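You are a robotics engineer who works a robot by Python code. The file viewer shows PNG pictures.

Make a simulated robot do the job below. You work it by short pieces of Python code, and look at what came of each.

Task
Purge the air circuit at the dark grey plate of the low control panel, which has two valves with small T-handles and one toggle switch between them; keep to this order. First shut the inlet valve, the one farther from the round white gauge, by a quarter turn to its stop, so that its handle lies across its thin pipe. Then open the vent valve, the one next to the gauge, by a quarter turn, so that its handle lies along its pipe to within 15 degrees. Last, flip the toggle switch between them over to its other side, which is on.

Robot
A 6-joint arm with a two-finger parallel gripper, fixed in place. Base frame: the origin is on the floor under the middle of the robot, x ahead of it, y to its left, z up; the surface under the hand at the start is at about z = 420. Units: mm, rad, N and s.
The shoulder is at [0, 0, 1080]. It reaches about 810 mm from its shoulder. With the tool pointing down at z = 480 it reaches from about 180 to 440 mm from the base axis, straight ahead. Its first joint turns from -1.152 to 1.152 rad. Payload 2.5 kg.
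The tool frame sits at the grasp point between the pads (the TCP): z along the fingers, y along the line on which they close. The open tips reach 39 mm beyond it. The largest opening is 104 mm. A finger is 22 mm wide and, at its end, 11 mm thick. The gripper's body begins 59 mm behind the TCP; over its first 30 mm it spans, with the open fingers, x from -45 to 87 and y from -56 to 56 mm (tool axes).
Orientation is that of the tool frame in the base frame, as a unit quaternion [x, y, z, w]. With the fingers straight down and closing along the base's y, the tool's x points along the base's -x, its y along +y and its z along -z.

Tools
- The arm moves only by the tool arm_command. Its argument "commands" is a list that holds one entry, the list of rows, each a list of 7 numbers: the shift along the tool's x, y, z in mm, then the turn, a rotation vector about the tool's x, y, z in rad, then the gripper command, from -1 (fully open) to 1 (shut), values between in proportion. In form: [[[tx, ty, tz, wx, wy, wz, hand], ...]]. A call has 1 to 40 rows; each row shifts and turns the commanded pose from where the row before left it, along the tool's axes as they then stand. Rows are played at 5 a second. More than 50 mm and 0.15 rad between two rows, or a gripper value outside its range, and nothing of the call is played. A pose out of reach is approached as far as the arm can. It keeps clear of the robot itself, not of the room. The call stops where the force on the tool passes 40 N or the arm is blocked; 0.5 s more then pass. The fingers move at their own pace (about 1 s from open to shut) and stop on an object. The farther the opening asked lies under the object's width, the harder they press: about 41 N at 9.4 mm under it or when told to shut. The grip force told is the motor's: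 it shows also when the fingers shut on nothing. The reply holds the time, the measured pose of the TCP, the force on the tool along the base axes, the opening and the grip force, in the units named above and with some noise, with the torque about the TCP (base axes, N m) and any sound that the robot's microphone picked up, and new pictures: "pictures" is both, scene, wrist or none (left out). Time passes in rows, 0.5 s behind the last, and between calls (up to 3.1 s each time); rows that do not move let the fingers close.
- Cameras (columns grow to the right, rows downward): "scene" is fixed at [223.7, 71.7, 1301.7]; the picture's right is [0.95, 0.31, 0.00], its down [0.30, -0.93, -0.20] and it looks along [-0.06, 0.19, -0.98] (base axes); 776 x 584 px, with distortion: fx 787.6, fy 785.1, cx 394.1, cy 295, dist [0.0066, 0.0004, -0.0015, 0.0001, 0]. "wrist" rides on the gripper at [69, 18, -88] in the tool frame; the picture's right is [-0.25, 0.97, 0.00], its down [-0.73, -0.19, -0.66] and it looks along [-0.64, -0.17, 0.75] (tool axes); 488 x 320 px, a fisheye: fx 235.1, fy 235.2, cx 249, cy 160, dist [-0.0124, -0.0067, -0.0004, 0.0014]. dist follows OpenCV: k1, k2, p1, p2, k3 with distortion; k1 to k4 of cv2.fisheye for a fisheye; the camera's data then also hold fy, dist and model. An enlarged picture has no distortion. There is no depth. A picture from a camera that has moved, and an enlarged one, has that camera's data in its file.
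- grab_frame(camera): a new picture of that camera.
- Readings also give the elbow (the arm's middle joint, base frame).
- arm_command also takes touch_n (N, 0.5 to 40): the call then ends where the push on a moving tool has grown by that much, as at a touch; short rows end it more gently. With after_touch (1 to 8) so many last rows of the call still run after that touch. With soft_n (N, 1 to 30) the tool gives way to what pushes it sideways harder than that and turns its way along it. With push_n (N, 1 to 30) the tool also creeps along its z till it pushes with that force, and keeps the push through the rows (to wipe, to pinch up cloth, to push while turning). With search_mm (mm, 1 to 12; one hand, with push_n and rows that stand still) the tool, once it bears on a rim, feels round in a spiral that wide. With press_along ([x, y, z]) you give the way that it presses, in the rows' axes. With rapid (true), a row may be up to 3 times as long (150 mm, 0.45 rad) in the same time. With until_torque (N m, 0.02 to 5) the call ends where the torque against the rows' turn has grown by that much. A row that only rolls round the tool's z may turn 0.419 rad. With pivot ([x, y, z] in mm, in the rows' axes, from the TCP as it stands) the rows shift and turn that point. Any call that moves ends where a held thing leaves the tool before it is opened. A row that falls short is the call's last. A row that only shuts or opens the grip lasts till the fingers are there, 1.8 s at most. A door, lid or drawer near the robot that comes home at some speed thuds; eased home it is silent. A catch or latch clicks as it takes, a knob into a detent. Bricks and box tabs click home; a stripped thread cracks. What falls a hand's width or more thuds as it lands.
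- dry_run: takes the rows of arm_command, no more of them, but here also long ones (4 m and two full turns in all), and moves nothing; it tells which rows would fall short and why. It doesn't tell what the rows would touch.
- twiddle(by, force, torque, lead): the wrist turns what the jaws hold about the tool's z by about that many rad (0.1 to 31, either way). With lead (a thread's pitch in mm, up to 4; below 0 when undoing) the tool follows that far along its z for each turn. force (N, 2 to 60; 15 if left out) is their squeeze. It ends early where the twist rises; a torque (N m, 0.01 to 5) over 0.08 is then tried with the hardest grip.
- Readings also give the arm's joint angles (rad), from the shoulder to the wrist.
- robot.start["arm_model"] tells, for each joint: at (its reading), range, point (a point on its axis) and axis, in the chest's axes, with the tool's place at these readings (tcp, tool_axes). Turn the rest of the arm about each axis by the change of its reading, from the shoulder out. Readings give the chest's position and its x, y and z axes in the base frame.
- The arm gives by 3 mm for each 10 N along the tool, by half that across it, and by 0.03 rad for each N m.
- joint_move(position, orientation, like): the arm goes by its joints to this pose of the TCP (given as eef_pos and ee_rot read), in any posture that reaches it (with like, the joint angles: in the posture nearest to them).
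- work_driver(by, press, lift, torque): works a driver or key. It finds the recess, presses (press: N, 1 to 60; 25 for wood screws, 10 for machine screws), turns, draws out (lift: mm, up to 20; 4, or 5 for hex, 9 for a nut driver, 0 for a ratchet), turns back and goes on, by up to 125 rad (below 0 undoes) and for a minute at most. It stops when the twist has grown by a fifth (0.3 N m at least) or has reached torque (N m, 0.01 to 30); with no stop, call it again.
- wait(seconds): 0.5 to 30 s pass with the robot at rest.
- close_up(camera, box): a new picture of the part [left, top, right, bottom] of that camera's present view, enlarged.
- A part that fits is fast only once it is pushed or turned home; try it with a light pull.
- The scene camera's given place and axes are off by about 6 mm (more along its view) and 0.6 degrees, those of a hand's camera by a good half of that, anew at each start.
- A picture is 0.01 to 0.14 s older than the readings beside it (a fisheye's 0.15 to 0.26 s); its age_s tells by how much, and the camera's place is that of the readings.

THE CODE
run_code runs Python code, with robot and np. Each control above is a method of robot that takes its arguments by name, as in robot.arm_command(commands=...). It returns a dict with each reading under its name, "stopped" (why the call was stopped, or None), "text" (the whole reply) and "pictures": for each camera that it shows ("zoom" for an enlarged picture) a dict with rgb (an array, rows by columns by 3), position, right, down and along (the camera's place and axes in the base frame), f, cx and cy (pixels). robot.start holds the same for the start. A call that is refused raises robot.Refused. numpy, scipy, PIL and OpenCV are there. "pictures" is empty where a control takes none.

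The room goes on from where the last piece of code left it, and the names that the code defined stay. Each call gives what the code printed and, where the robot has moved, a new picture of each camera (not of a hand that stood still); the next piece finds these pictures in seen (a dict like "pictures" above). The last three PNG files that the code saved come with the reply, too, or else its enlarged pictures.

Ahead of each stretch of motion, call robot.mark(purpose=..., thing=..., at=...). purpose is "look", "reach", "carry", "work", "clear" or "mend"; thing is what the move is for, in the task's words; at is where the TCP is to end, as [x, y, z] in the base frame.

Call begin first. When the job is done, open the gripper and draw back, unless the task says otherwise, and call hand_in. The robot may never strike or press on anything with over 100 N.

Request:
begin()

```text
The code runs in /workdir/runs/start0.
clock: 0.0
eef_pos: [249.6, 315.7, 726.8]
ee_rot: [0.0, 1.0, 0.0, 0.0]
ft_force: [1.0, -0.1, -0.7]
moment: [0.02, -0.01, -0.03]
opening: 103.9
finger_force: 0.0
joint angles: [-0.901, 1.141, 0.0, 1.759, -0.066, 0.276, 0.827]
elbow: [196.0, 244.4, 1191.9]
chest position: [-0.7, 0.6, 1080.0]
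chest axes: [[1.0, 0.0, 0.0], [0.0, 1.0, 0.0], [0.0, 0.0, 1.0]]
at 0 s; pictures: scene, wrist
```

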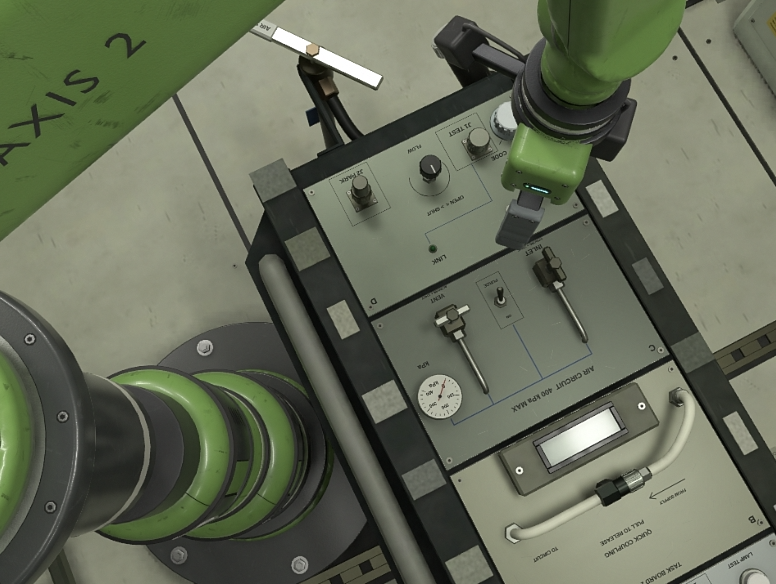

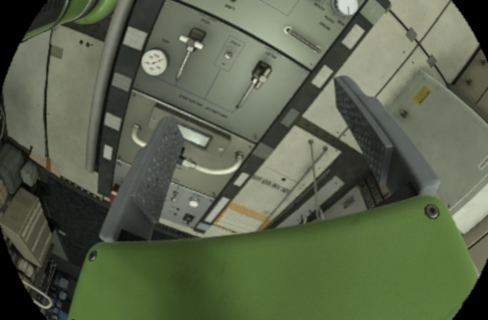

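```python
import pprint
from PIL import Image
s=robot.start
print({k:(v if k not in('pictures',) else None) for k,v in s.items()})
for c,p in s['pictures'].items(): print(c,{k:v for k,v in p.items() if k!='rgb'})
z1=robot.close_up(camera='scene',box=[400,220,640,400])
z2=robot.close_up(camera='scene',box=[490,230,610,320])
z3=robot.close_up(camera='wrist',box=[160,10,300,120])
for z in (z1,z2,z3):
    print({k:v for k,v in z['pictures']['zoom'].items() if k!='rgb'}, z['pictures']['zoom']['rgb'].shape)
```

```text
{'stopped': None, 'text': 'clock: 0.0\neef_pos: [249.6, 315.7, 726.8]\nee_rot: [0.0, 1.0, 0.0, 0.0]\nft_force: [1.0, -0.1, -0.7]\nmoment: [0.02, -0.01, -0.03]\nopening: 103.9\nfinger_force: 0.0\njoint angles: [-0.901, 1.141, 0.0, 1.759, -0.066, 0.276, 0.827]\nelbow: [196.0, 244.4, 1191.9]\nchest position: [-0.7, 0.6, 1080.0]\nchest axes: [[1.0, 0.0, 0.0], [0.0, 1.0, 0.0], [0.0, 0.0, 1.0]]', 'clock': 0.0, 'eef_pos': [249.6, 315.7, 726.8], 'ee_rot': [0.0, 1.0, 0.0, 0.0], 'ft_force': [1.0, -0.1, -0.7], 'moment': [0.02, -0.01, -0.03], 'opening': 103.9, 'finger_force': 0.0, 'joint angles': [-0.901, 1.141, 0.0, 1.759, -0.066, 0.276, 0.827], 'elbow': [196.0, 244.4, 1191.9], 'chest position': [-0.7, 0.6, 1080.0], 'chest axes': [[1.0, 0.0, 0.0], [0.0, 1.0, 0.0], [0.0, 0.0, 1.0]], 'pictures': None, 'arm_model': {'at': [-0.89989, 1.14232, 0.0, 1.75947, -0.06562, 0.27576, 0.82676], 'range': [[-1.11701, 1.11701], [-1.46608, 2.05949], [0.0, 0.0], [0.03491, 2.56563], [-2.86234, 2.86234], [-2.86234, 2.86234], [-3.00197, 3.00197]], 'point': [[0.0, 0.0, -115.0], [0.0, 0.0, 0.0], [56.0, 70.5, 41.1], [193.7, 244.0, 112.2], [222.9, 280.9, 34.8], [250.1, 315.1, -143.5], [250.1, 315.2, -207.5]], 'axis': [[0.0, 0.0, -1.0], [-0.7833, 0.6217, 0.0], [0.0, 0.0, 0.0], [-0.7833, 0.6217, 0.0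], [0.1477, 0.1861, -0.9714], [-0.6372, 0.587, -0.4993], [0.0001, 0.0015, -1.0]], 'slides': [False, False, False, False, False, False, False], 'tcp': [250.1, 315.4, -352.0], 'tool_axes': [[-1.0, -0.0003, -0.0001], [-0.0003, 1.0, 0.0015], [0.0001, 0.0015, -1.0]]}}
scene {'position': array([ 223.7,   71.7, 1301.7]), 'right': array([0.9512, 0.3085, 0.    ]), 'down': array([ 0.3022, -0.9317, -0.2015]), 'along': array([-0.0622,  0.1917, -0.9795]), 'f': 787.6, 'cx': 394.1, 'cy': 295.0, 'fy': 785.1, 'dist': array([ 0.0066,  0.0004, -0.0015,  0.0001,  0.    ]), 'model': 'radial', 'age_s': 0.053}
wrist {'position': array([181.7, 333.2, 816.9]), 'right': array([2.520e-01, 9.678e-01, 6.000e-04]), 'down': array([ 0.7291, -0.1902,  0.6574]), 'along': array([ 0.6363, -0.1653, -0.7535]), 'f': 235.1, 'cx': 249.0, 'cy': 160.0, 'fy': 235.2, 'dist': array([-0.0124, -0.0067, -0.0004,  0.0014]), 'model': 'fisheye', 'age_s': 0.168}
{'position': array([ 223.7,   71.7, 1301.7]), 'right': array([0.9512, 0.3085, 0.    ]), 'down': array([ 0.3022, -0.9317, -0.2015]), 'along': array([-0.0622,  0.1917, -0.9795]), 'f': 2545.2, 'cx': -18.8, 'cy': 242.9, 'age_s': 0.053} (584, 776, 3)
{'position': array([ 223.7,   71.7, 1301.7]), 'right': array([0.9512, 0.3085, 0.    ]), 'down': array([ 0.3022, -0.9317, -0.2015]), 'along': array([-0.0622,  0.1917, -0.9795]), 'f': 5092.6, 'cx': -619.6, 'cy': 420.9, 'age_s': 0.053} (584, 776, 3)
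{'position': array([181.7, 333.2, 816.9]), 'right': array([2.520e-01, 9.678e-01, 6.000e-04]), 'down': array([ 0.7291, -0.1902,  0.6574]), 'along': array([ 0.6363, -0.1653, -0.7535]), 'f': 665.2, 'cx': 315.2, 'cy': 566.7, 'age_s': 0.168} (488, 488, 3)
at 0 s; pictures: 002_zoom.png, 003_zoom.png, 004_zoom.png
```

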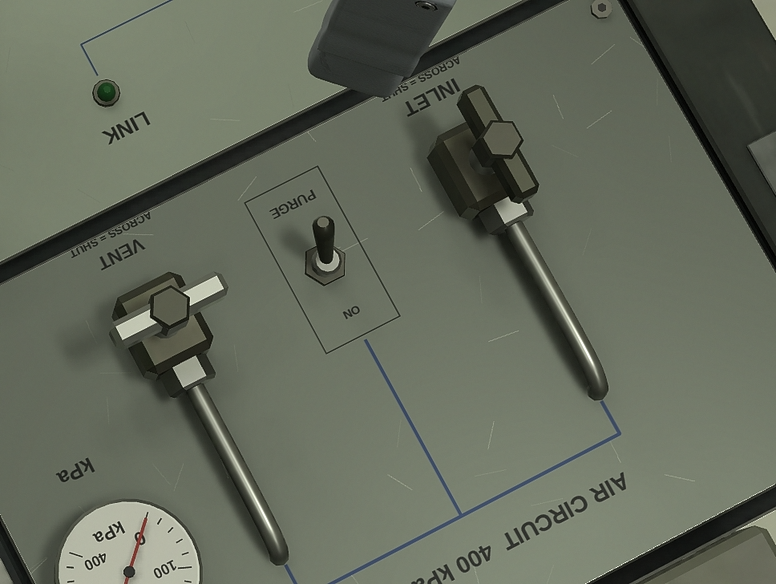

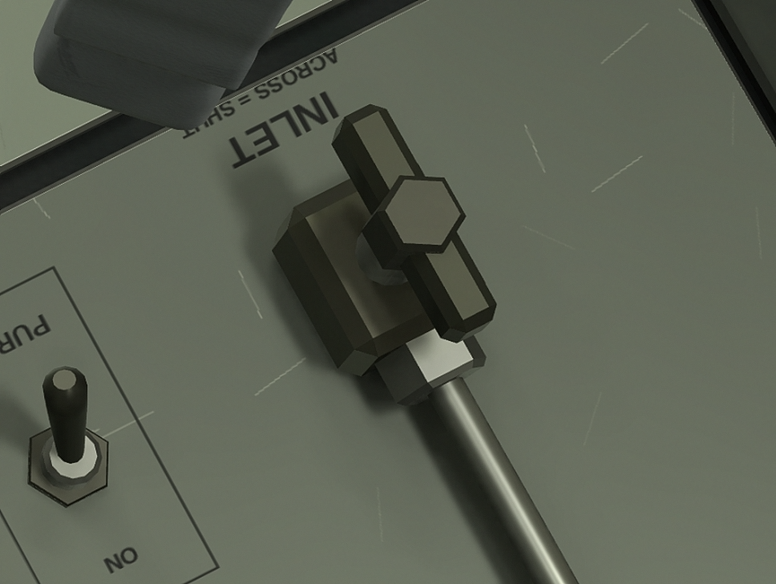

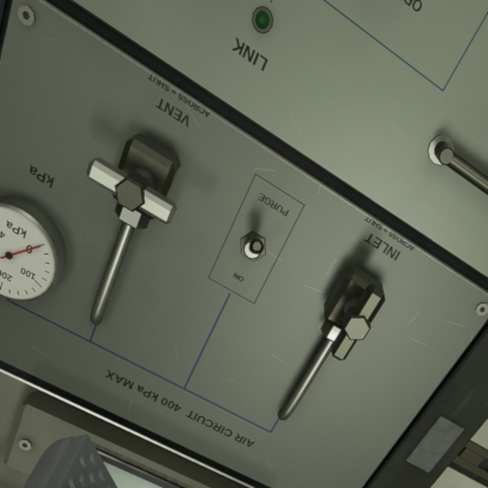

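```python
Z1=z1['pictures']['zoom'];Z2=z2['pictures']['zoom'];Z3=z3['pictures']['zoom']
def ray(p,u,v):
    d=p['right']*(u-p['cx'])/p['f']+p['down']*(v-p['cy'])/p.get('fy',p['f'])+p['along']
    return np.array(p['position'],float),d/np.linalg.norm(d)
def tri(*rs):
    A=np.zeros((3,3));b=np.zeros(3)
    for o,d in rs:
        M=np.eye(3)-np.outer(d,d);A+=M;b+=M@o
    X=np.linalg.solve(A,b)
    return X,[round(float(np.linalg.norm(np.cross(X-o,d))),1) for o,d in rs]
def proj(p,X):
    d=np.array(X)-p['position'];return np.array([p['cx']+p['f']*(d@p['right'])/(d@p['along']),p['cy']+p.get('fy',p['f'])*(d@p['down'])/(d@p['along'])])
np.set_printoptions(precision=3,suppress=True)
pts={'inlet':((502,139),(358,328)),'vent':((170,307),(130,194)),'tog':((323,223),(256,246)),'led':((106,91),(262,19)),
'bl1':((620,434),(272,431)),'bl2':((461,514),(185,388)),'bl3':((366,340),(229,294)),'r1':((318,167),(304,205)),'r2':((245,203),(257,174)),'r3':((326,353),(208,277)),'r4':((400,316),(255,303)),'screw':((601,8),(482,310)),'blL':((81,44),(444,90))}
P={}
for k,(a,b) in pts.items():
    X,e=tri(ray(Z1,*a),ray(Z3,*b));P[k]=X;print(k,X,e)
z4=robot.close_up(camera='scene',box=[340,190,700,480])
z5=robot.close_up(camera='wrist',box=[120,0,340,160])
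z6=robot.close_up(camera='wrist',box=[220,40,290,100])
```

```text
inlet [324.952 322.704 461.599] [3.4, 3.4]
vent [233.871 232.358 469.456] [3.4, 3.4]
tog [275.416 279.71  448.77 ] [3.7, 3.7]
led [189.921 307.899 429.139] [3.5, 3.5]
bl1 [399.784 248.176 410.953] [2.9, 2.9]
bl2 [353.217 203.483 415.639] [3.0, 3.0]
bl3 [303.907 251.618 417.763] [3.5, 3.5]
r1 [269.991 306.563 416.98 ] [3.7, 3.7]
r2 [249.164 286.162 417.995] [3.4, 3.4]
r3 [291.779 242.982 417.834] [3.5, 3.5]
r4 [313.513 264.227 414.484] [3.3, 3.3]
screw [353.123 396.61  409.548] [3.1, 3.1]
blL [205.467 351.546 437.649] [40.0, 40.0]
at 0 s; pictures: 005_zoom.png, 006_zoom.png, 007_zoom.png
```

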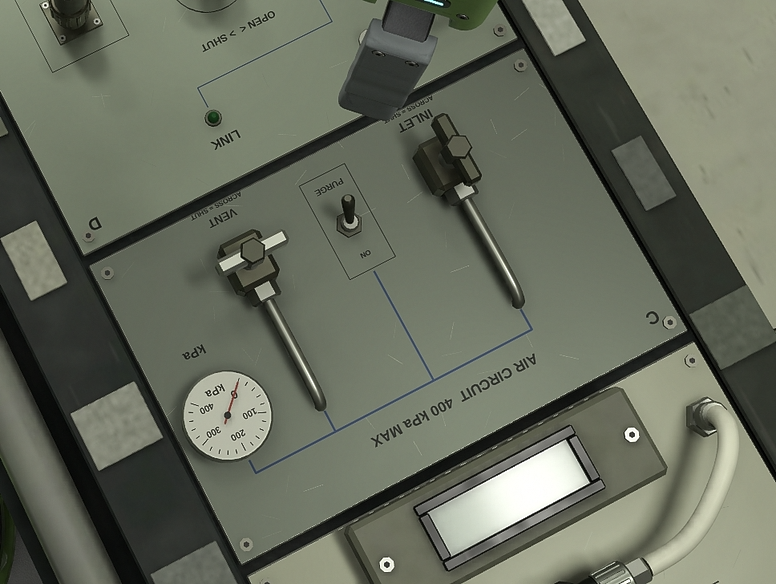

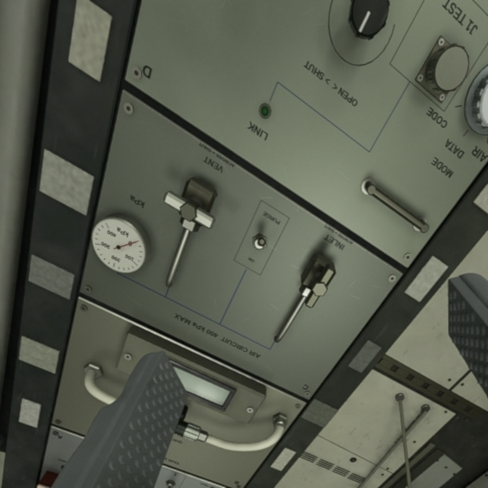

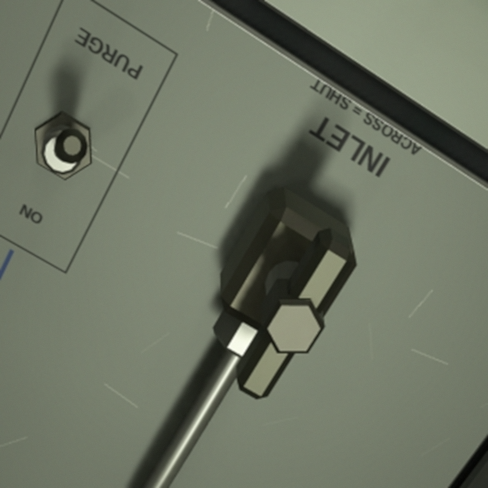

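```python
from scipy.spatial.transform import Rotation as Rot, Slerp
R0=Rot.from_quat([0,1,0,0])
def Rz(deg): return Rot.from_euler('z',deg,degrees=True)*R0
def rows_path(p0,r0,poses,hand):
    rows=[];p=np.array(p0,float);r=r0
    for i,(q,s_) in enumerate(poses):
        h=hand[i] if hasattr(hand,'__len__') else hand
        rows.append([*map(float,r.inv().apply(np.array(q)-p)),*map(float,(r.inv()*s_).as_rotvec()),float(h)]);p=np.array(q,float);r=s_
    return rows
p0=np.array(s['eef_pos']);r0=Rot.from_quat(s['ee_rot'])
for a0,a1 in((135,45),(-45,-135)):
    poses=[((290,320,650),Rz(a0/2)),((325,323,560),Rz(a0)),((325,323,520),Rz(a0)),((325,323,500),Rz(a0)),((325,323,485),Rz(a0)),((325,323,485),Rz((a0+a1)/2)),((325,323,485),Rz(a1))]
    d=robot.dry_run(commands=[rows_path(p0,r0,poses,0)])
    print(a0,d['text'])
```

```text
135 every row is in reach
-45 every row is in reach
at 0 s; pictures: scene, wrist
```

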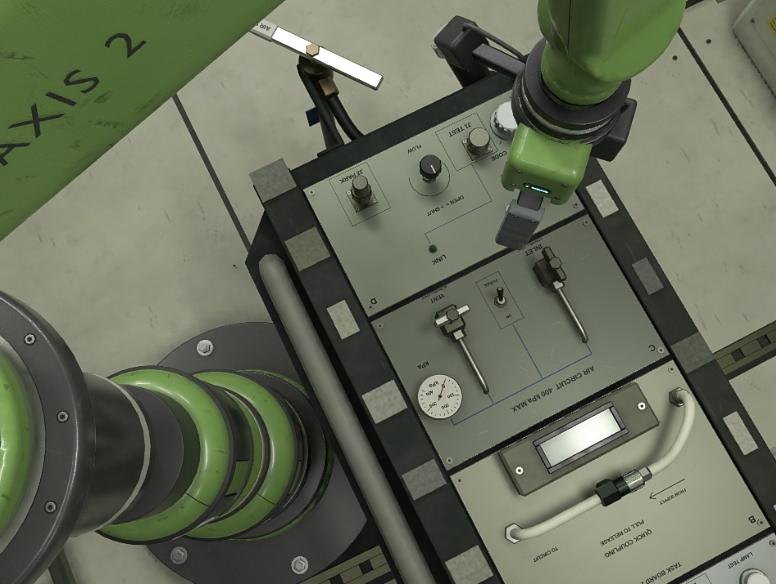

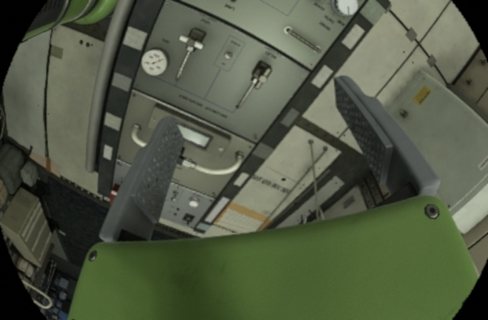

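```python
from scipy.optimize import least_squares
am=s['arm_model']
def fk(q):
    R=Rot.identity();t=np.zeros(3);pts=[]
    for i in range(7):
        ax=np.array(am['axis'][i]);pt=np.array(am['point'][i])
        pts.append(R.apply(pt)+t+[0,0,1080])
        if np.linalg.norm(ax)<.5: continue
        Ri=Rot.from_rotvec(ax/np.linalg.norm(ax)*(q[i]-am['at'][i]))
        t=t+R.apply(pt-Ri.apply(pt));R=R*Ri
    return R.apply(am['tcp'])+t+[0,0,1080],R*Rot.from_matrix(np.array(am['tool_axes']).T),pts
def ik(p,r,q0):
    def f(q):
        a,b,_=fk(q);return np.r_[a-p,300*(b*r.inv()).as_rotvec(),q[2]]
    o=least_squares(f,q0);return o.x,o.cost
for a0,a1 in((135,45),(-45,-135)):
    q=np.array(am['at'])
    for p,a in [((290,320,650),a0/2),((325,323,560),a0),((325,323,490),a0),((325,323,490),(a0+a1)/2),((325,323,490),a1),((234,232,490),a1),((234,232,490),a0)]:
        q,c=ik(np.array(p),Rz(a),q);print(p,a,q,round(c,3))
W0=z5['pictures']['zoom'];S0=z4['pictures']['zoom'];W0i=z6['pictures']['zoom']
za=robot.close_up(camera='scene',box=[410,280,510,355]);Sv=za['pictures']['zoom']
zb=robot.close_up(camera='scene',box=[460,265,545,335]);St=zb['pictures']['zoom']
zc=robot.close_up(camera='wrist',box=[165,15,240,85]);W0v=zc['pictures']['zoom']
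```

```text
(290, 320, 650) 67.5 [-0.835  1.398  0.     1.459 -0.083  0.329 -0.426] 0.0
(325, 323, 560) 135 [-0.782  1.722 -0.     0.995 -0.125  0.491 -1.699] 0.0
(325, 323, 490) 135 [-0.782  2.052  0.     0.473 -0.185  0.715 -1.759] 0.0
(325, 323, 490) 90.0 [-0.782  2.052 -0.     0.473 -0.185  0.716 -0.973] 0.0
(325, 323, 490) 45 [-0.782  2.052  0.     0.473 -0.185  0.716 -0.188] 0.0
(234, 232, 490) 45 [-0.781  1.829 -0.     1.349  0.01  -0.042  0.007] 0.0
(234, 232, 490) 135 [-0.781  1.829  0.     1.35   0.01  -0.043 -1.564] 0.0
(290, 320, 650) -22.5 [-0.834  1.398 -0.     1.459 -0.083  0.329  1.144] 0.0
(325, 323, 560) -45 [-0.782  1.722 -0.     0.995 -0.125  0.491  1.443] 0.0
(325, 323, 490) -45 [-0.782  2.052 -0.     0.473 -0.185  0.716  1.383] 0.0
(325, 323, 490) -90.0 [-0.782  2.052 -0.     0.473 -0.185  0.716  2.168] 0.0
(325, 323, 490) -135 [-0.782  2.052  0.     0.473 -0.185  0.715  2.954] 0.0
(234, 232, 490) -135 [-0.781  1.829  0.     1.35   0.01  -0.043  3.148] 0.0
(234, 232, 490) -45 [-0.781  1.829 -0.     1.349  0.01  -0.042  1.577] 0.0
at 0 s; pictures: 011_zoom.png, 012_zoom.png, 013_zoom.png
```

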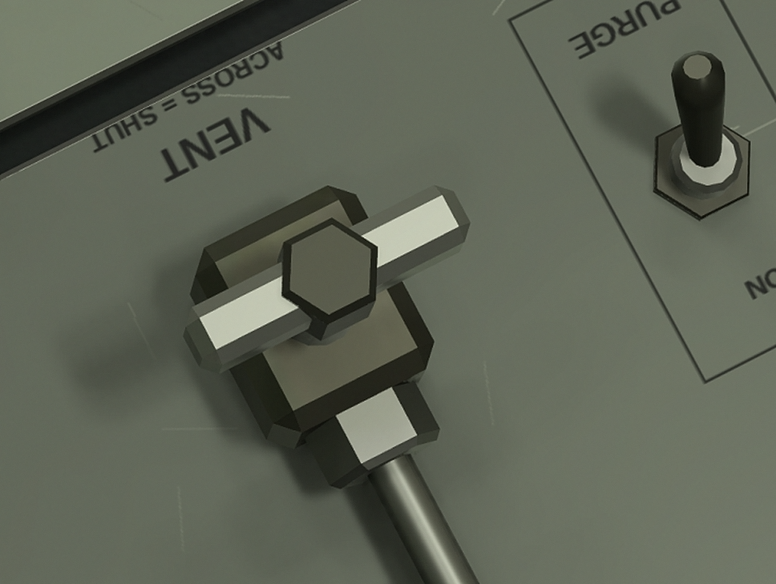

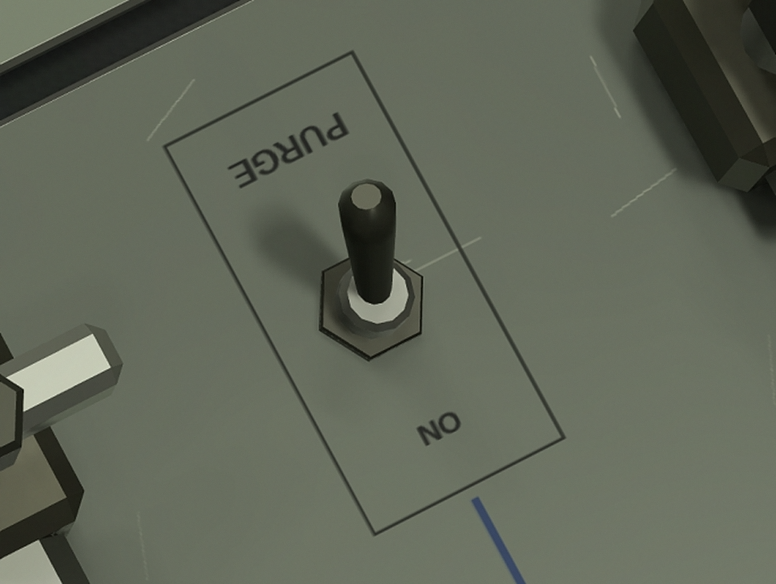

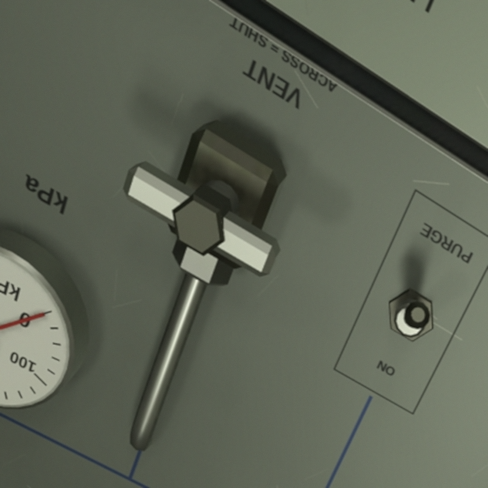

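```python
def ease(n,k=3):
    w=np.array([min(1,(i+1)/(k+.5),(n-i)/(k+.5)) for i in range(n)]);return np.cumsum(w)/w.sum()
def line(p0,r0,p1,r1,n,k=3):
    sl=Slerp([0,1],Rot.concatenate([r0,r1]))
    return [(np.array(p0)+(np.array(p1)-np.array(p0))*t,sl(min(t,1))) for t in ease(n,k)]
def H(w): return 1-2*w/104
def show(r):
    print(r['text'])
def pose(r): return np.array(r['eef_pos']),Rot.from_quat(r['ee_rot'])
tgt=np.array([325,322,545.])
robot.mark(purpose='reach',thing='inlet valve handle',at=tgt.tolist())
n=20
rows=rows_path(p0,r0,line(p0,r0,tgt,Rz(135),n),H(40))
r=robot.arm_command(commands=[rows],pictures='both');show(r)
cp,cr=tgt.copy(),Rz(135)
R1=r
print({k:v for k,v in r['pictures']['wrist'].items() if k!='rgb'})
```

```text
clock: 4.5
eef_pos: [325.6, 321.4, 546.2]
ee_rot: [0.924, -0.381, -0.002, 0.001]
ft_force: [-0.5, 1.0, 0.2]
moment: [0.03, -0.01, 0.02]
opening: 40.4
finger_force: 0.0
joint angles: [-0.778, 1.772, 0.0, 0.927, -0.129, 0.517, -1.716]
elbow: [226.2, 222.2, 987.5]
joints allow a turn about the tool's z of: [4.712, -1.222]
chest position: [-0.7, 0.6, 1080.0]
chest axes: [[1.0, 0.0, 0.0], [0.0, 1.0, 0.0], [0.0, 0.0, 1.0]]
{'position': array([362.3, 259.3, 634.7]), 'right': array([-0.861, -0.509,  0.003]), 'down': array([-0.381,  0.649,  0.658]), 'along': array([-0.337,  0.565, -0.753]), 'f': 235.1, 'cx': 249.0, 'cy': 160.0, 'fy': 235.2, 'dist': array([-0.012, -0.007, -0.   ,  0.001]), 'model': 'fisheye', 'age_s': 0.169}
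at 5 s; pictures: scene, wrist
```

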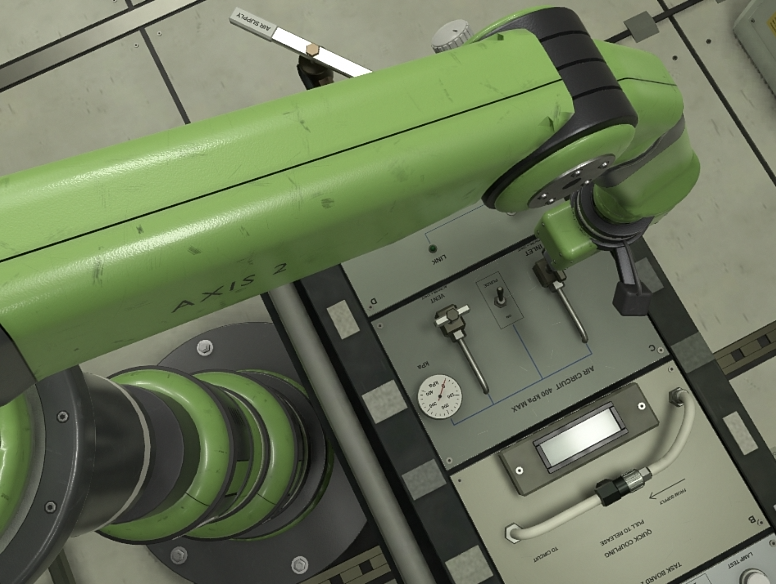

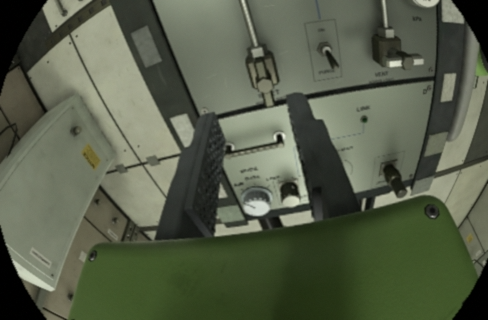

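```python
def cu(cam,box,name=None,sc=2):
    z=robot.close_up(camera=cam,box=box)['pictures']['zoom']
    if name:
        im=Image.fromarray(z['rgb']);im.resize((im.width*sc,im.height*sc),Image.BICUBIC).save(name+'.png')
    return z
W1i=cu('wrist',[225,35,305,115],'a')
W1t=cu('wrist',[285,10,365,90],'b')
W1v=cu('wrist',[355,15,445,105],'c')
for z in (W1i,W1t,W1v): print({k:v for k,v in z.items() if k!='rgb'},z['rgb'].shape)
```

```text
{'position': array([362.3, 259.3, 634.7]), 'right': array([-0.861, -0.509,  0.003]), 'down': array([-0.381,  0.649,  0.658]), 'along': array([-0.337,  0.565, -0.753]), 'f': 1187.8, 'cx': 150.7, 'cy': 718.4, 'age_s': 0.169} (488, 488, 3)
{'position': array([362.3, 259.3, 634.7]), 'right': array([-0.861, -0.509,  0.003]), 'down': array([-0.381,  0.649,  0.658]), 'along': array([-0.337,  0.565, -0.753]), 'f': 920.9, 'cx': -128.5, 'cy': 773.1, 'age_s': 0.169} (488, 488, 3)
{'position': array([362.3, 259.3, 634.7]), 'right': array([-0.861, -0.509,  0.003]), 'down': array([-0.381,  0.649,  0.658]), 'along': array([-0.337,  0.565, -0.753]), 'f': 522.2, 'cx': -259.2, 'cy': 587.3, 'age_s': 0.169} (488, 488, 3)
at 5 s; pictures: a.png, b.png, c.png
```

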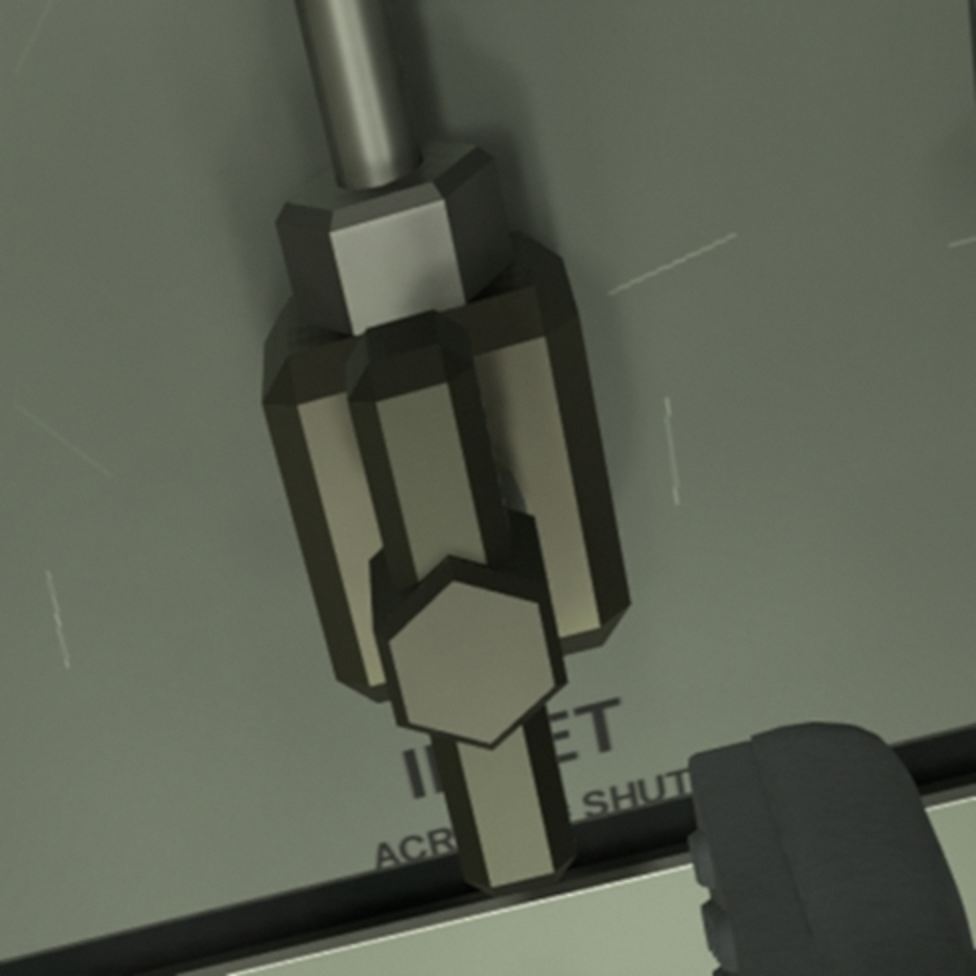

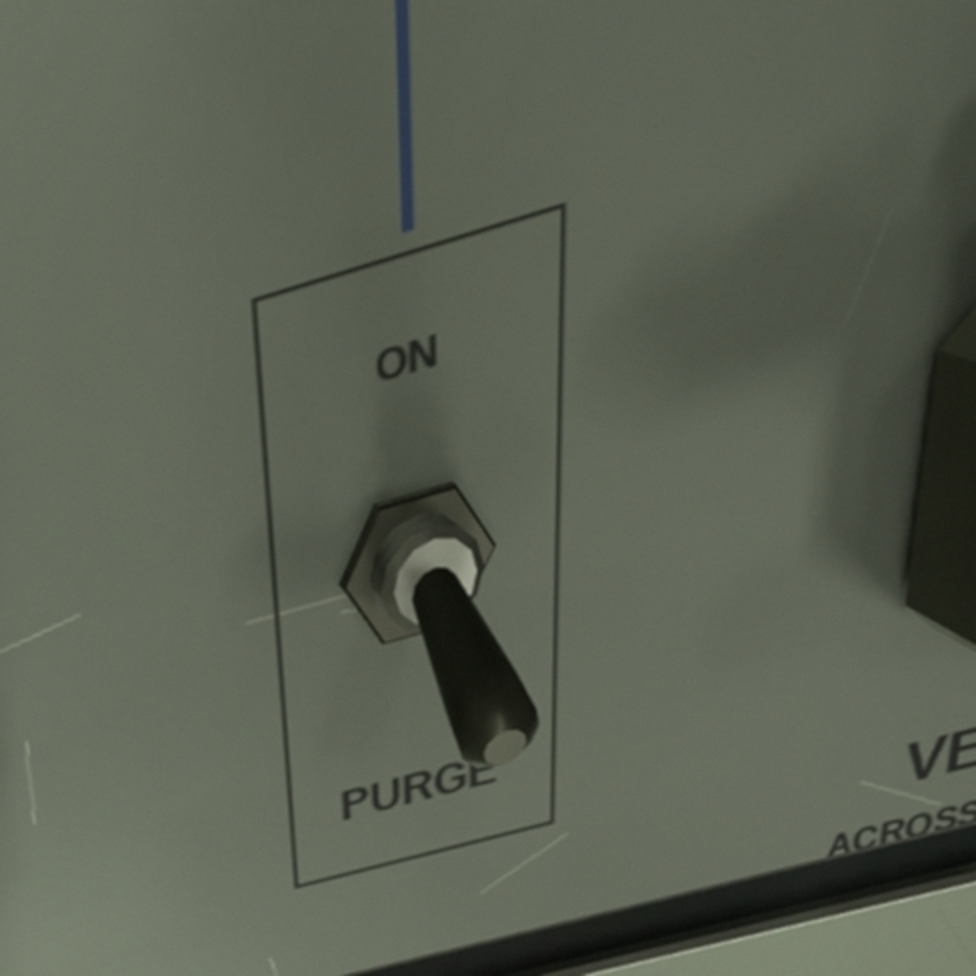

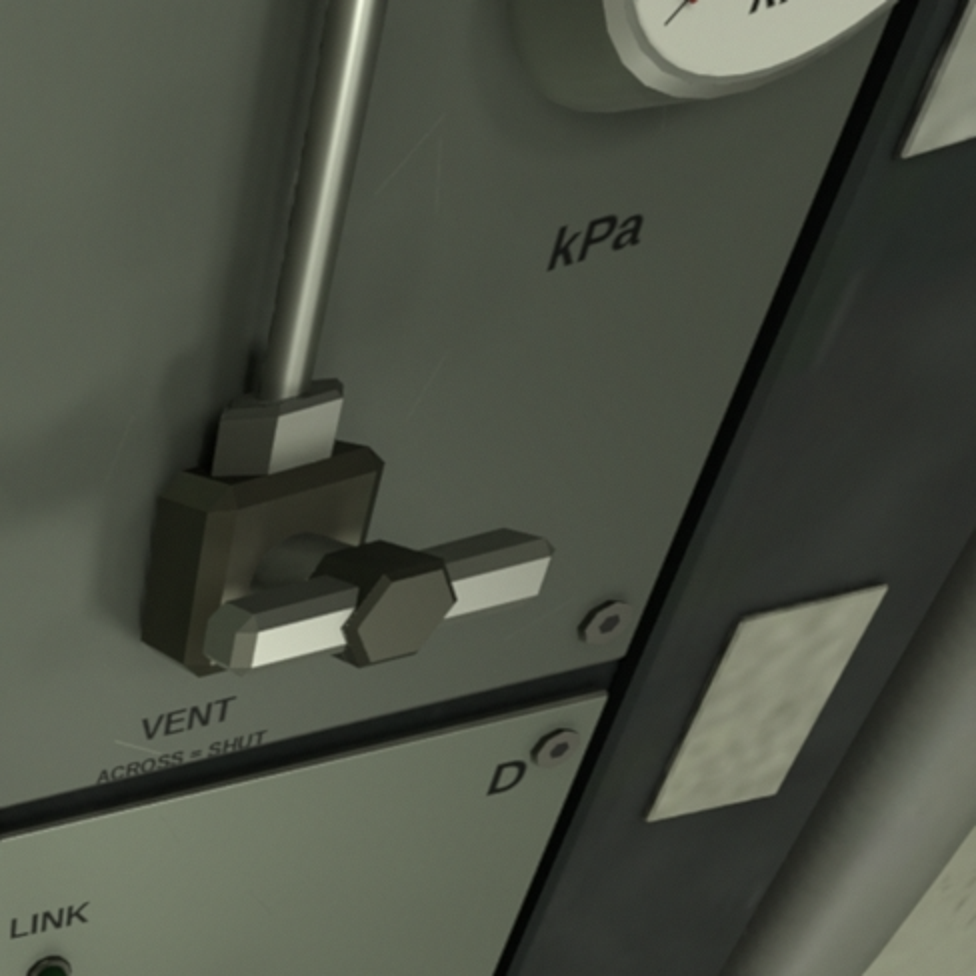

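```python
obs=[] # name, pic, cam, u,v
def add(pic,cam,sc=1,**kw):
    for k,(u,v) in kw.items(): obs.append((k,pic,cam,(u+.5)/sc-.5,(v+.5)/sc-.5))
add(Z2,'s',inlet=(423,213),ia=(365,111),ib=(477,309))
add(Sv,'s',vent=(330,270),va=(208,333),vb=(451,210))
add(St,'s',tog=(366,196),r1=(353,52),r2=(164,147),r3=(375,534),r4=(565,437),bl3=(476,499),tb=(378,295))
add(Z1,'s',bl1=(620,434),bl2=(461,514),screw=(601,8),led=(106,91))
add(S0,'s',sc2=(107,273),sc3=(88,236),sc4=(670,322),sc5=(246,544))
add(W0i,'w',inlet=(295,326),tog=(72,146),r1=(177,54),r4=(67,272))
add(W0v,'w',vent=(198,223),r2=(415,190),r3=(334,369),bl3=(371,397),va=(133,184),vb=(267,258))
add(Z3,'w',bl1=(272,431),bl2=(185,388),screw=(482,310),led=(262,19),sc2=(26,15))
add(W0,'w',sc3=(136,72))
add(W1i,'w',2,inlet=(473,662),ia=(522,880),ib=(412,393))
add(W1t,'w',2,tog=(505,747),r1=(297,886),r2=(553,822),r3=(565,205),r4=(254,300),bl3=(408,231),tb=(436,580))
add(W1v,'w',2,vent=(402,615),va=(545,576),vb=(254,650),sc2=(608,623),sc3=(559,748))
plate=['r1','r2','r3','r4','bl1','bl2','bl3']
def corr(p,e):
    M=np.array([p['right'],p['down'],p['along']]).T
    M2=M@Rot.from_rotvec(e[3:]).as_matrix()
    q=dict(p);q['position']=p['position']+M@e[:3];q['right'],q['down'],q['along']=M2.T;return q
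def BA(flat=0,extra=None):
    names=sorted({o[0] for o in obs})
    X0=np.array([tri(*[ray(o[1],o[3],o[4]) for o in obs if o[0]==n])[0] for n in names])
    def f(x):
        es,ew=x[:6],x[6:12];X=dict(zip(names,x[12:].reshape(-1,3)));res=[]
        for n,p,c,u,v in obs:
            q=corr(p,es if c=='s' else ew);res+=list((proj(q,X[n])-[u,v])/1.0)
        res+=list(es/np.array([4,4,8,.007,.007,.007]))+list(ew/np.array([2,2,3,.004,.004,.004]))
        if flat:
            zz=np.array([X[n][2] for n in plate]);res+=list((zz-zz.mean())*flat)
        if extra: res+=list(extra(es,ew,X))
        return np.array(res)
    o=least_squares(f,np.r_[np.zeros(12),X0.ravel()],x_scale='jac')
    cov=np.linalg.inv(o.jac.T@o.jac);sd=np.sqrt(np.diag(cov))
    print('cost',o.cost,'es',o.x[:6],'ew',o.x[6:12],sd[6:12])
    X=dict(zip(names,o.x[12:].reshape(-1,3)))
    for i,n in enumerate(names): print(n,X[n],sd[12+3*i:15+3*i])
    return o.x[:6],o.x[6:12],X
es,ew,X=BA()
es,ew,X=BA(3)
W1f=cu('wrist',[170,70,350,230],'a')
```

```text
code7:35: RuntimeWarning: invalid value encountered in sqrt
  cov=np.linalg.inv(o.jac.T@o.jac);sd=np.sqrt(np.diag(cov))
cost 24.46906925093019 es [-7.789  1.65   2.357 -0.004 -0.003 -0.006] ew [-3.328  1.231  1.716  0.009 -0.003 -0.   ] [0.69  1.576 1.867 0.002 0.003 0.003]
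bl1 [392.667 243.043 411.987] [0.707 0.651 3.2  ]
bl2 [347.296 198.297 414.463] [0.672 0.668 3.103]
bl3 [298.34  246.609 414.695] [0.402 0.415 2.679]
ia [303.773 330.98  462.432] [0.317 0.346 2.58 ]
ib [331.169 303.693 463.439] [0.314 0.377 2.643]
inlet [317.688 316.637 465.4  ] [0.293 0.267 2.544]
led [184.128 302.905 418.147] [0.604 0.588 3.177]
r1 [264.187 301.242 414.777] [0.367 0.301 2.682]
r2 [243.359 280.176 414.725] [0.434 0.37  2.676]
r3 [286.651 237.528 414.745] [0.432 0.446 2.658]
r4 [307.457 258.672 414.376] [0.37  0.38  2.705]
sc2 [154.991 197.287 416.143] [0.819 0.782 2.715]
sc3 [137.747 214.052 416.03 ] [0.898 0.781 2.754]
sc4 [-3557.841 -3019.282 14760.867] [2.524e+08 2.067e+08 8.997e+08]
sc5 [  1570.959    326.685 -19231.837] [nan nan nan]
screw [343.761 388.152 418.51 ] [0.67  0.722 3.34 ]
tb [276.871 267.885 422.087] [0.386 0.362 2.667]
tog [270.007 274.753 446.055] [0.369 0.346 2.563]
va [215.444 213.08  463.681] [0.573 0.584 2.511]
vb [242.054 240.421 462.622] [0.47  0.471 2.518]
vent [228.692 226.596 464.587] [0.519 0.527 2.509]
cost 25.86498732465648 es [-7.953  2.012  2.728 -0.004 -0.003 -0.006] ew [-3.272  1.204  1.539  0.008 -0.004 -0.   ] [0.681 1.575 1.859 0.002 0.003 0.003]
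bl1 [392.029 242.761 414.787] [0.577 0.618 2.671]
bl2 [347.282 198.315 414.892] [0.61  0.659 2.67 ]
bl3 [298.376 246.608 414.923] [0.399 0.414 2.654]
ia [303.777 330.94  462.591] [0.31  0.343 2.575]
ib [331.17  303.662 463.57 ] [0.307 0.375 2.638]
inlet [317.703 316.587 465.603] [0.286 0.263 2.538]
led [184.211 302.864 418.301] [0.599 0.586 3.166]
r1 [264.234 301.219 414.949] [0.362 0.293 2.655]
r2 [243.416 280.154 414.925] [0.43  0.367 2.653]
r3 [286.694 237.531 414.943] [0.429 0.444 2.646]
r4 [307.48  258.646 414.812] [0.367 0.379 2.663]
sc2 [155.081 197.299 416.343] [0.815 0.78  2.709]
sc3 [137.855 214.06  416.243] [0.893 0.78  2.748]
sc4 [ 11769.758   9535.119 -39874.436] [nan nan nan]
sc5 [ 347.484   93.76  -679.126] [nan nan nan]
screw [343.711 388.035 418.963] [0.661 0.715 3.319]
tb [276.91  267.868 422.321] [0.383 0.361 2.66 ]
tog [270.048 274.719 446.278] [0.366 0.343 2.556]
va [215.517 213.062 463.862] [0.57  0.582 2.507]
vb [242.111 240.393 462.815] [0.467 0.468 2.513]
vent [228.756 226.572 464.773] [0.517 0.525 2.505]
at 5 s; pictures: a.png
```

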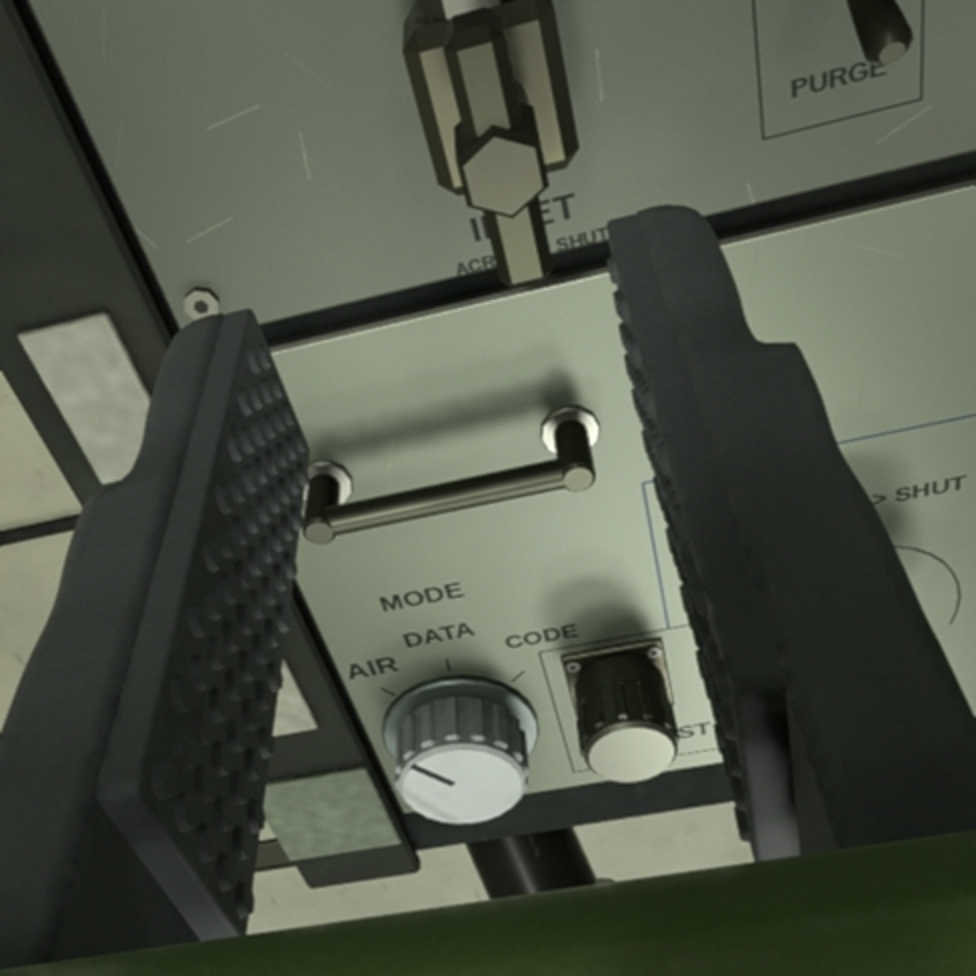

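```python
obs=[o for o in obs if o[0] not in('sc4','sc5')]
add(W1f,'w',2,screw=(201,305))
pm,rm=pose(R1)
for e in (np.zeros(6),ew):
    q=corr(W1f,e)
    print('cam in tool',rm.inv().apply(q['position']-pm))
    for t in [(11,-20.2,39),(-11,-20.2,39),(11,20.2,39),(-11,20.2,39)]:
        print(t,proj(q,pm+rm.apply(t))*2)
    for uv in [(250,311),(308,450),(610,222)]:
        o,d=ray(q,uv[0]/2,uv[1]/2);o=rm.inv().apply(o-pm);d=rm.inv().apply(d)
        print(uv,o+d*(39-o[2])/d[2])
# valve body top corners
add(Z2,'s',b1=(372,339));add(W1i,'w',2,b1=(545,337))
add(Z2,'s',b2=(307,216));add(W1i,'w',2,b2=(599,627))
es,ew,X=BA(3)
```

```text
cam in tool [ 69.544  18.483 -88.643]
(11, -20.2, 39) [237.419 272.984]
(-11, -20.2, 39) [295.117 416.737]
(11, 20.2, 39) [562.356 193.725]
(-11, 20.2, 39) [591.836 351.55 ]
(250, 311) [  5.657 -20.522  39.   ]
(308, 450) [-16.715 -20.257  39.   ]
(610, 222) [ 6.093 25.075 39.   ]
cam in tool [ 68.512  14.833 -88.274]
(11, -20.2, 39) [266.754 269.927]
(-11, -20.2, 39) [322.459 415.804]
(11, 20.2, 39) [596.031 189.196]
(-11, 20.2, 39) [623.102 349.514]
(250, 311) [  6.234 -24.123  39.   ]
(308, 450) [-15.858 -23.849  39.   ]
(610, 222) [ 6.583 21.16  39.   ]
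cost 28.823764203770295 es [-8.464  2.209  3.115 -0.003 -0.002 -0.007] ew [-3.328  1.221  1.471  0.008 -0.003 -0.   ] [0.655 1.57  1.858 0.002 0.003 0.003]
b1 [319.13  301.127 436.168] [0.294 0.314 2.637]
b2 [302.253 318.052 437.05 ] [0.292 0.305 2.608]
bl1 [392.036 242.85  415.137] [0.575 0.593 2.594]
bl2 [347.311 198.424 415.241] [0.609 0.614 2.594]
bl3 [298.435 246.673 415.277] [0.39  0.372 2.576]
ia [303.809 330.952 462.791] [0.294 0.338 2.528]
ib [331.193 303.675 463.805] [0.302 0.37  2.58 ]
inlet [317.736 316.594 465.834] [0.276 0.259 2.49 ]
led [184.336 302.895 418.568] [0.543 0.574 3.096]
r1 [264.311 301.244 415.291] [0.332 0.274 2.577]
r2 [243.51  280.19  415.266] [0.394 0.34  2.576]
r3 [286.762 237.603 415.291] [0.418 0.397 2.57 ]
r4 [307.531 258.703 415.167] [0.359 0.343 2.583]
sc2 [155.23  197.385 416.648] [0.761 0.731 2.633]
sc3 [138.022 214.132 416.563] [0.833 0.741 2.67 ]
screw [344.198 388.486 417.643] [0.42  0.564 2.766]
tb [276.983 267.911 422.665] [0.362 0.331 2.585]
tog [270.112 274.757 446.545] [0.342 0.318 2.503]
va [215.607 213.126 464.089] [0.542 0.544 2.469]
vb [242.184 240.445 463.047] [0.442 0.436 2.474]
vent [228.837 226.63  465.   ] [0.49  0.49  2.467]
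at 5 s; pictures: none, as the robot has not moved
```

```python
for e in (np.zeros(6),ew):
    q=corr(W1f,e)
    for yy in(-21,-23):
      print([ (lambda o,d:(o+d*(yy-o[1])/d[1]).round(1))(rm.inv().apply(ray(q,u/2,v/2)[0]-pm),rm.inv().apply(ray(q,u/2,v/2)[1])) for u,v in [(250,311),(308,450),(140,785),(245,935)]])
A=cu('wrist',[185,100,245,160],'a');B=cu('wrist',[270,80,330,140],'b')
C=cu('scene',[510,200,630,300],'c',1)
```

```text
[array([  4.9, -21. ,  40.6]), array([-18.4, -21. ,  41.4]), array([  5.1, -21. , -33.8]), array([-18.2, -21. , -33.5])]
[array([  1.6, -23. ,  47.1]), array([-22.8, -23. ,  48. ]), array([  1.9, -23. , -31. ]), array([-22.6, -23. , -30.7])]
[array([ 11.3, -21. ,  28.6]), array([ -9.6, -21. ,  29.5]), array([ 10.9, -21. , -38.4]), array([-10., -21., -38.])]
[array([  8.1, -23. ,  35.2]), array([-14., -23.,  36.]), array([  7.7, -23. , -35.6]), array([-14.4, -23. , -35.2])]
at 5 s; pictures: a.png, b.png, c.png
```

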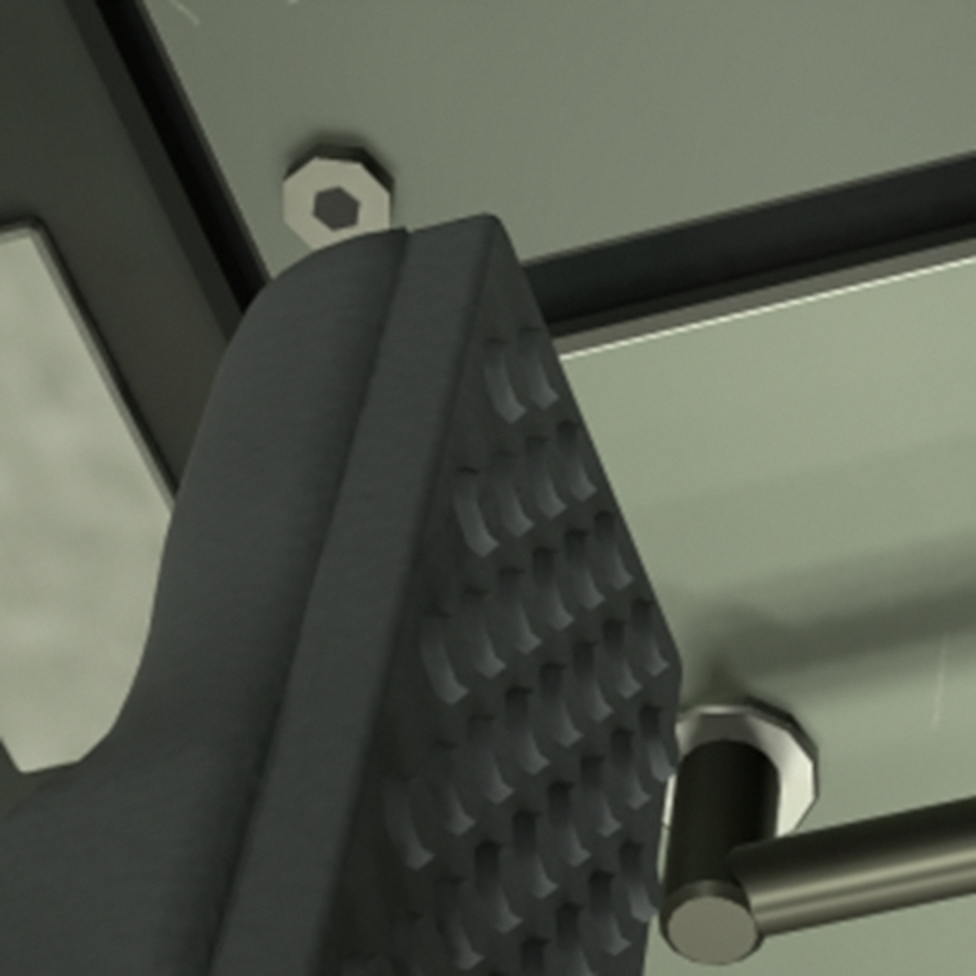

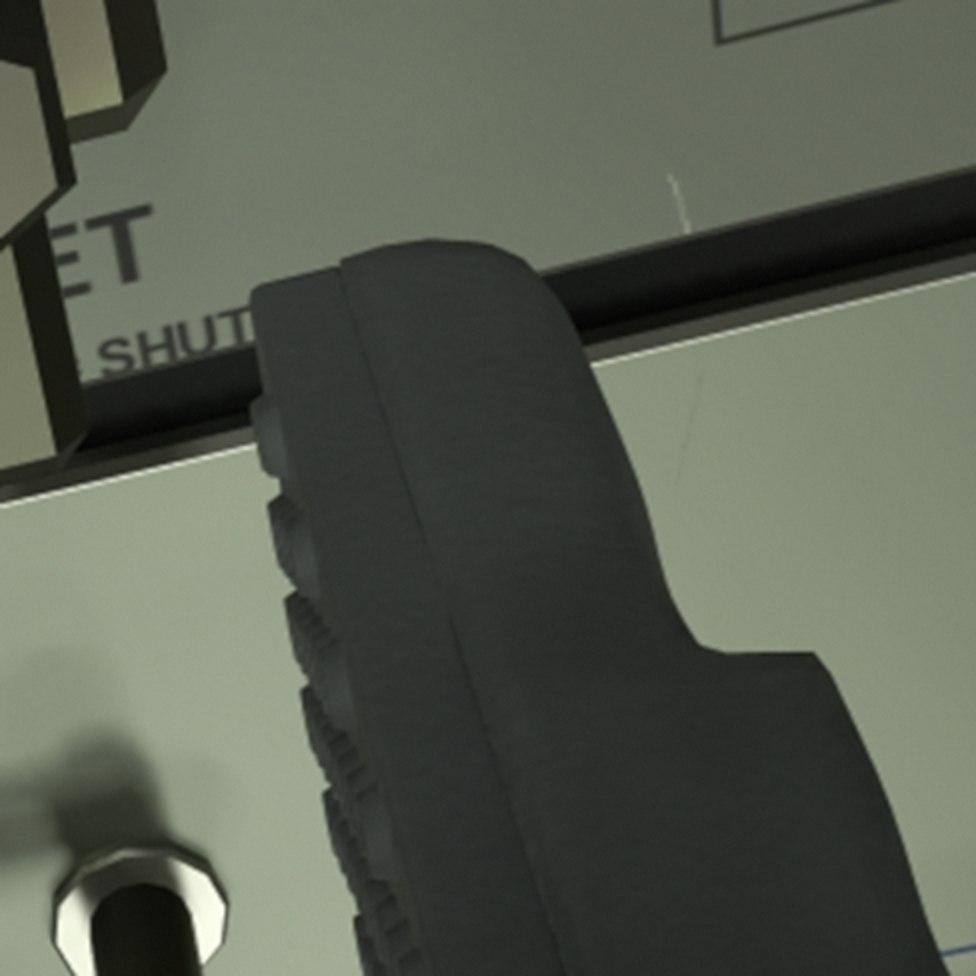

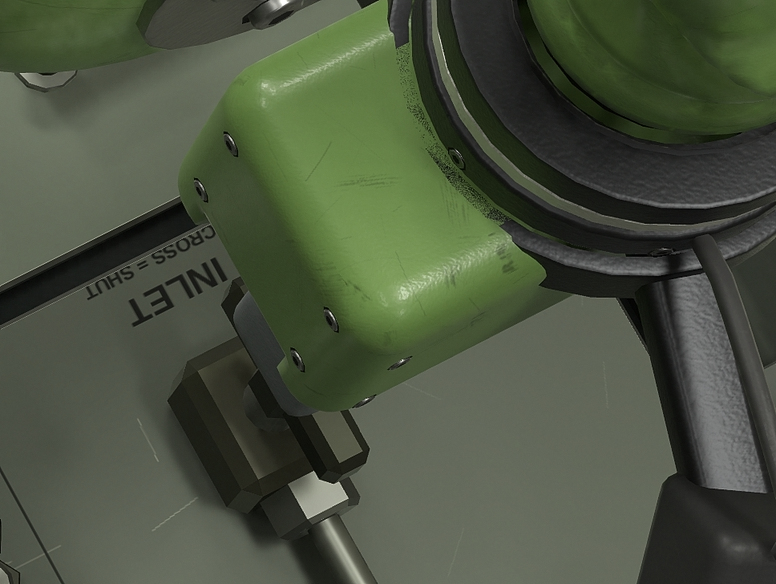

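```python
def tray(pic,uv,p,r_,e):
    o,d=ray(corr(pic,e),*uv);o=r_.inv().apply(o-p);d=r_.inv().apply(d);return o,d/d[2]
pS=np.array([250.1,315.4,728.]);rS=Rot.from_matrix(np.array(am['tool_axes']).T)
for uv in [(165,352),(187,393),(449,277)]: print('open',tray(W0,uv,pS,rS,ew))
print(tray(A,(497/2,214/2),pm,rm,ew),tray(A,(682/2,668/2),pm,rm,ew),tray(B,(250/2,288/2),pm,rm,ew),sep='\n')
Image.fromarray(W0['rgb']).resize((976,976),Image.BICUBIC).save('a.png')
```

```text
open (array([ 67.399,  14.257, -88.577]), array([-0.452, -0.519,  1.   ]))
open (array([ 67.399,  14.257, -88.577]), array([-0.605, -0.52 ,  1.   ]))
open (array([ 67.399,  14.257, -88.577]), array([-0.439,  0.288,  1.   ]))
(array([ 68.557,  14.787, -88.336]), array([-0.488, -0.304,  1.   ]))
(array([ 68.557,  14.787, -88.336]), array([-0.665, -0.303,  1.   ]))
(array([ 68.557,  14.787, -88.336]), array([-0.485,  0.047,  1.   ]))
at 5 s; pictures: a.png
```

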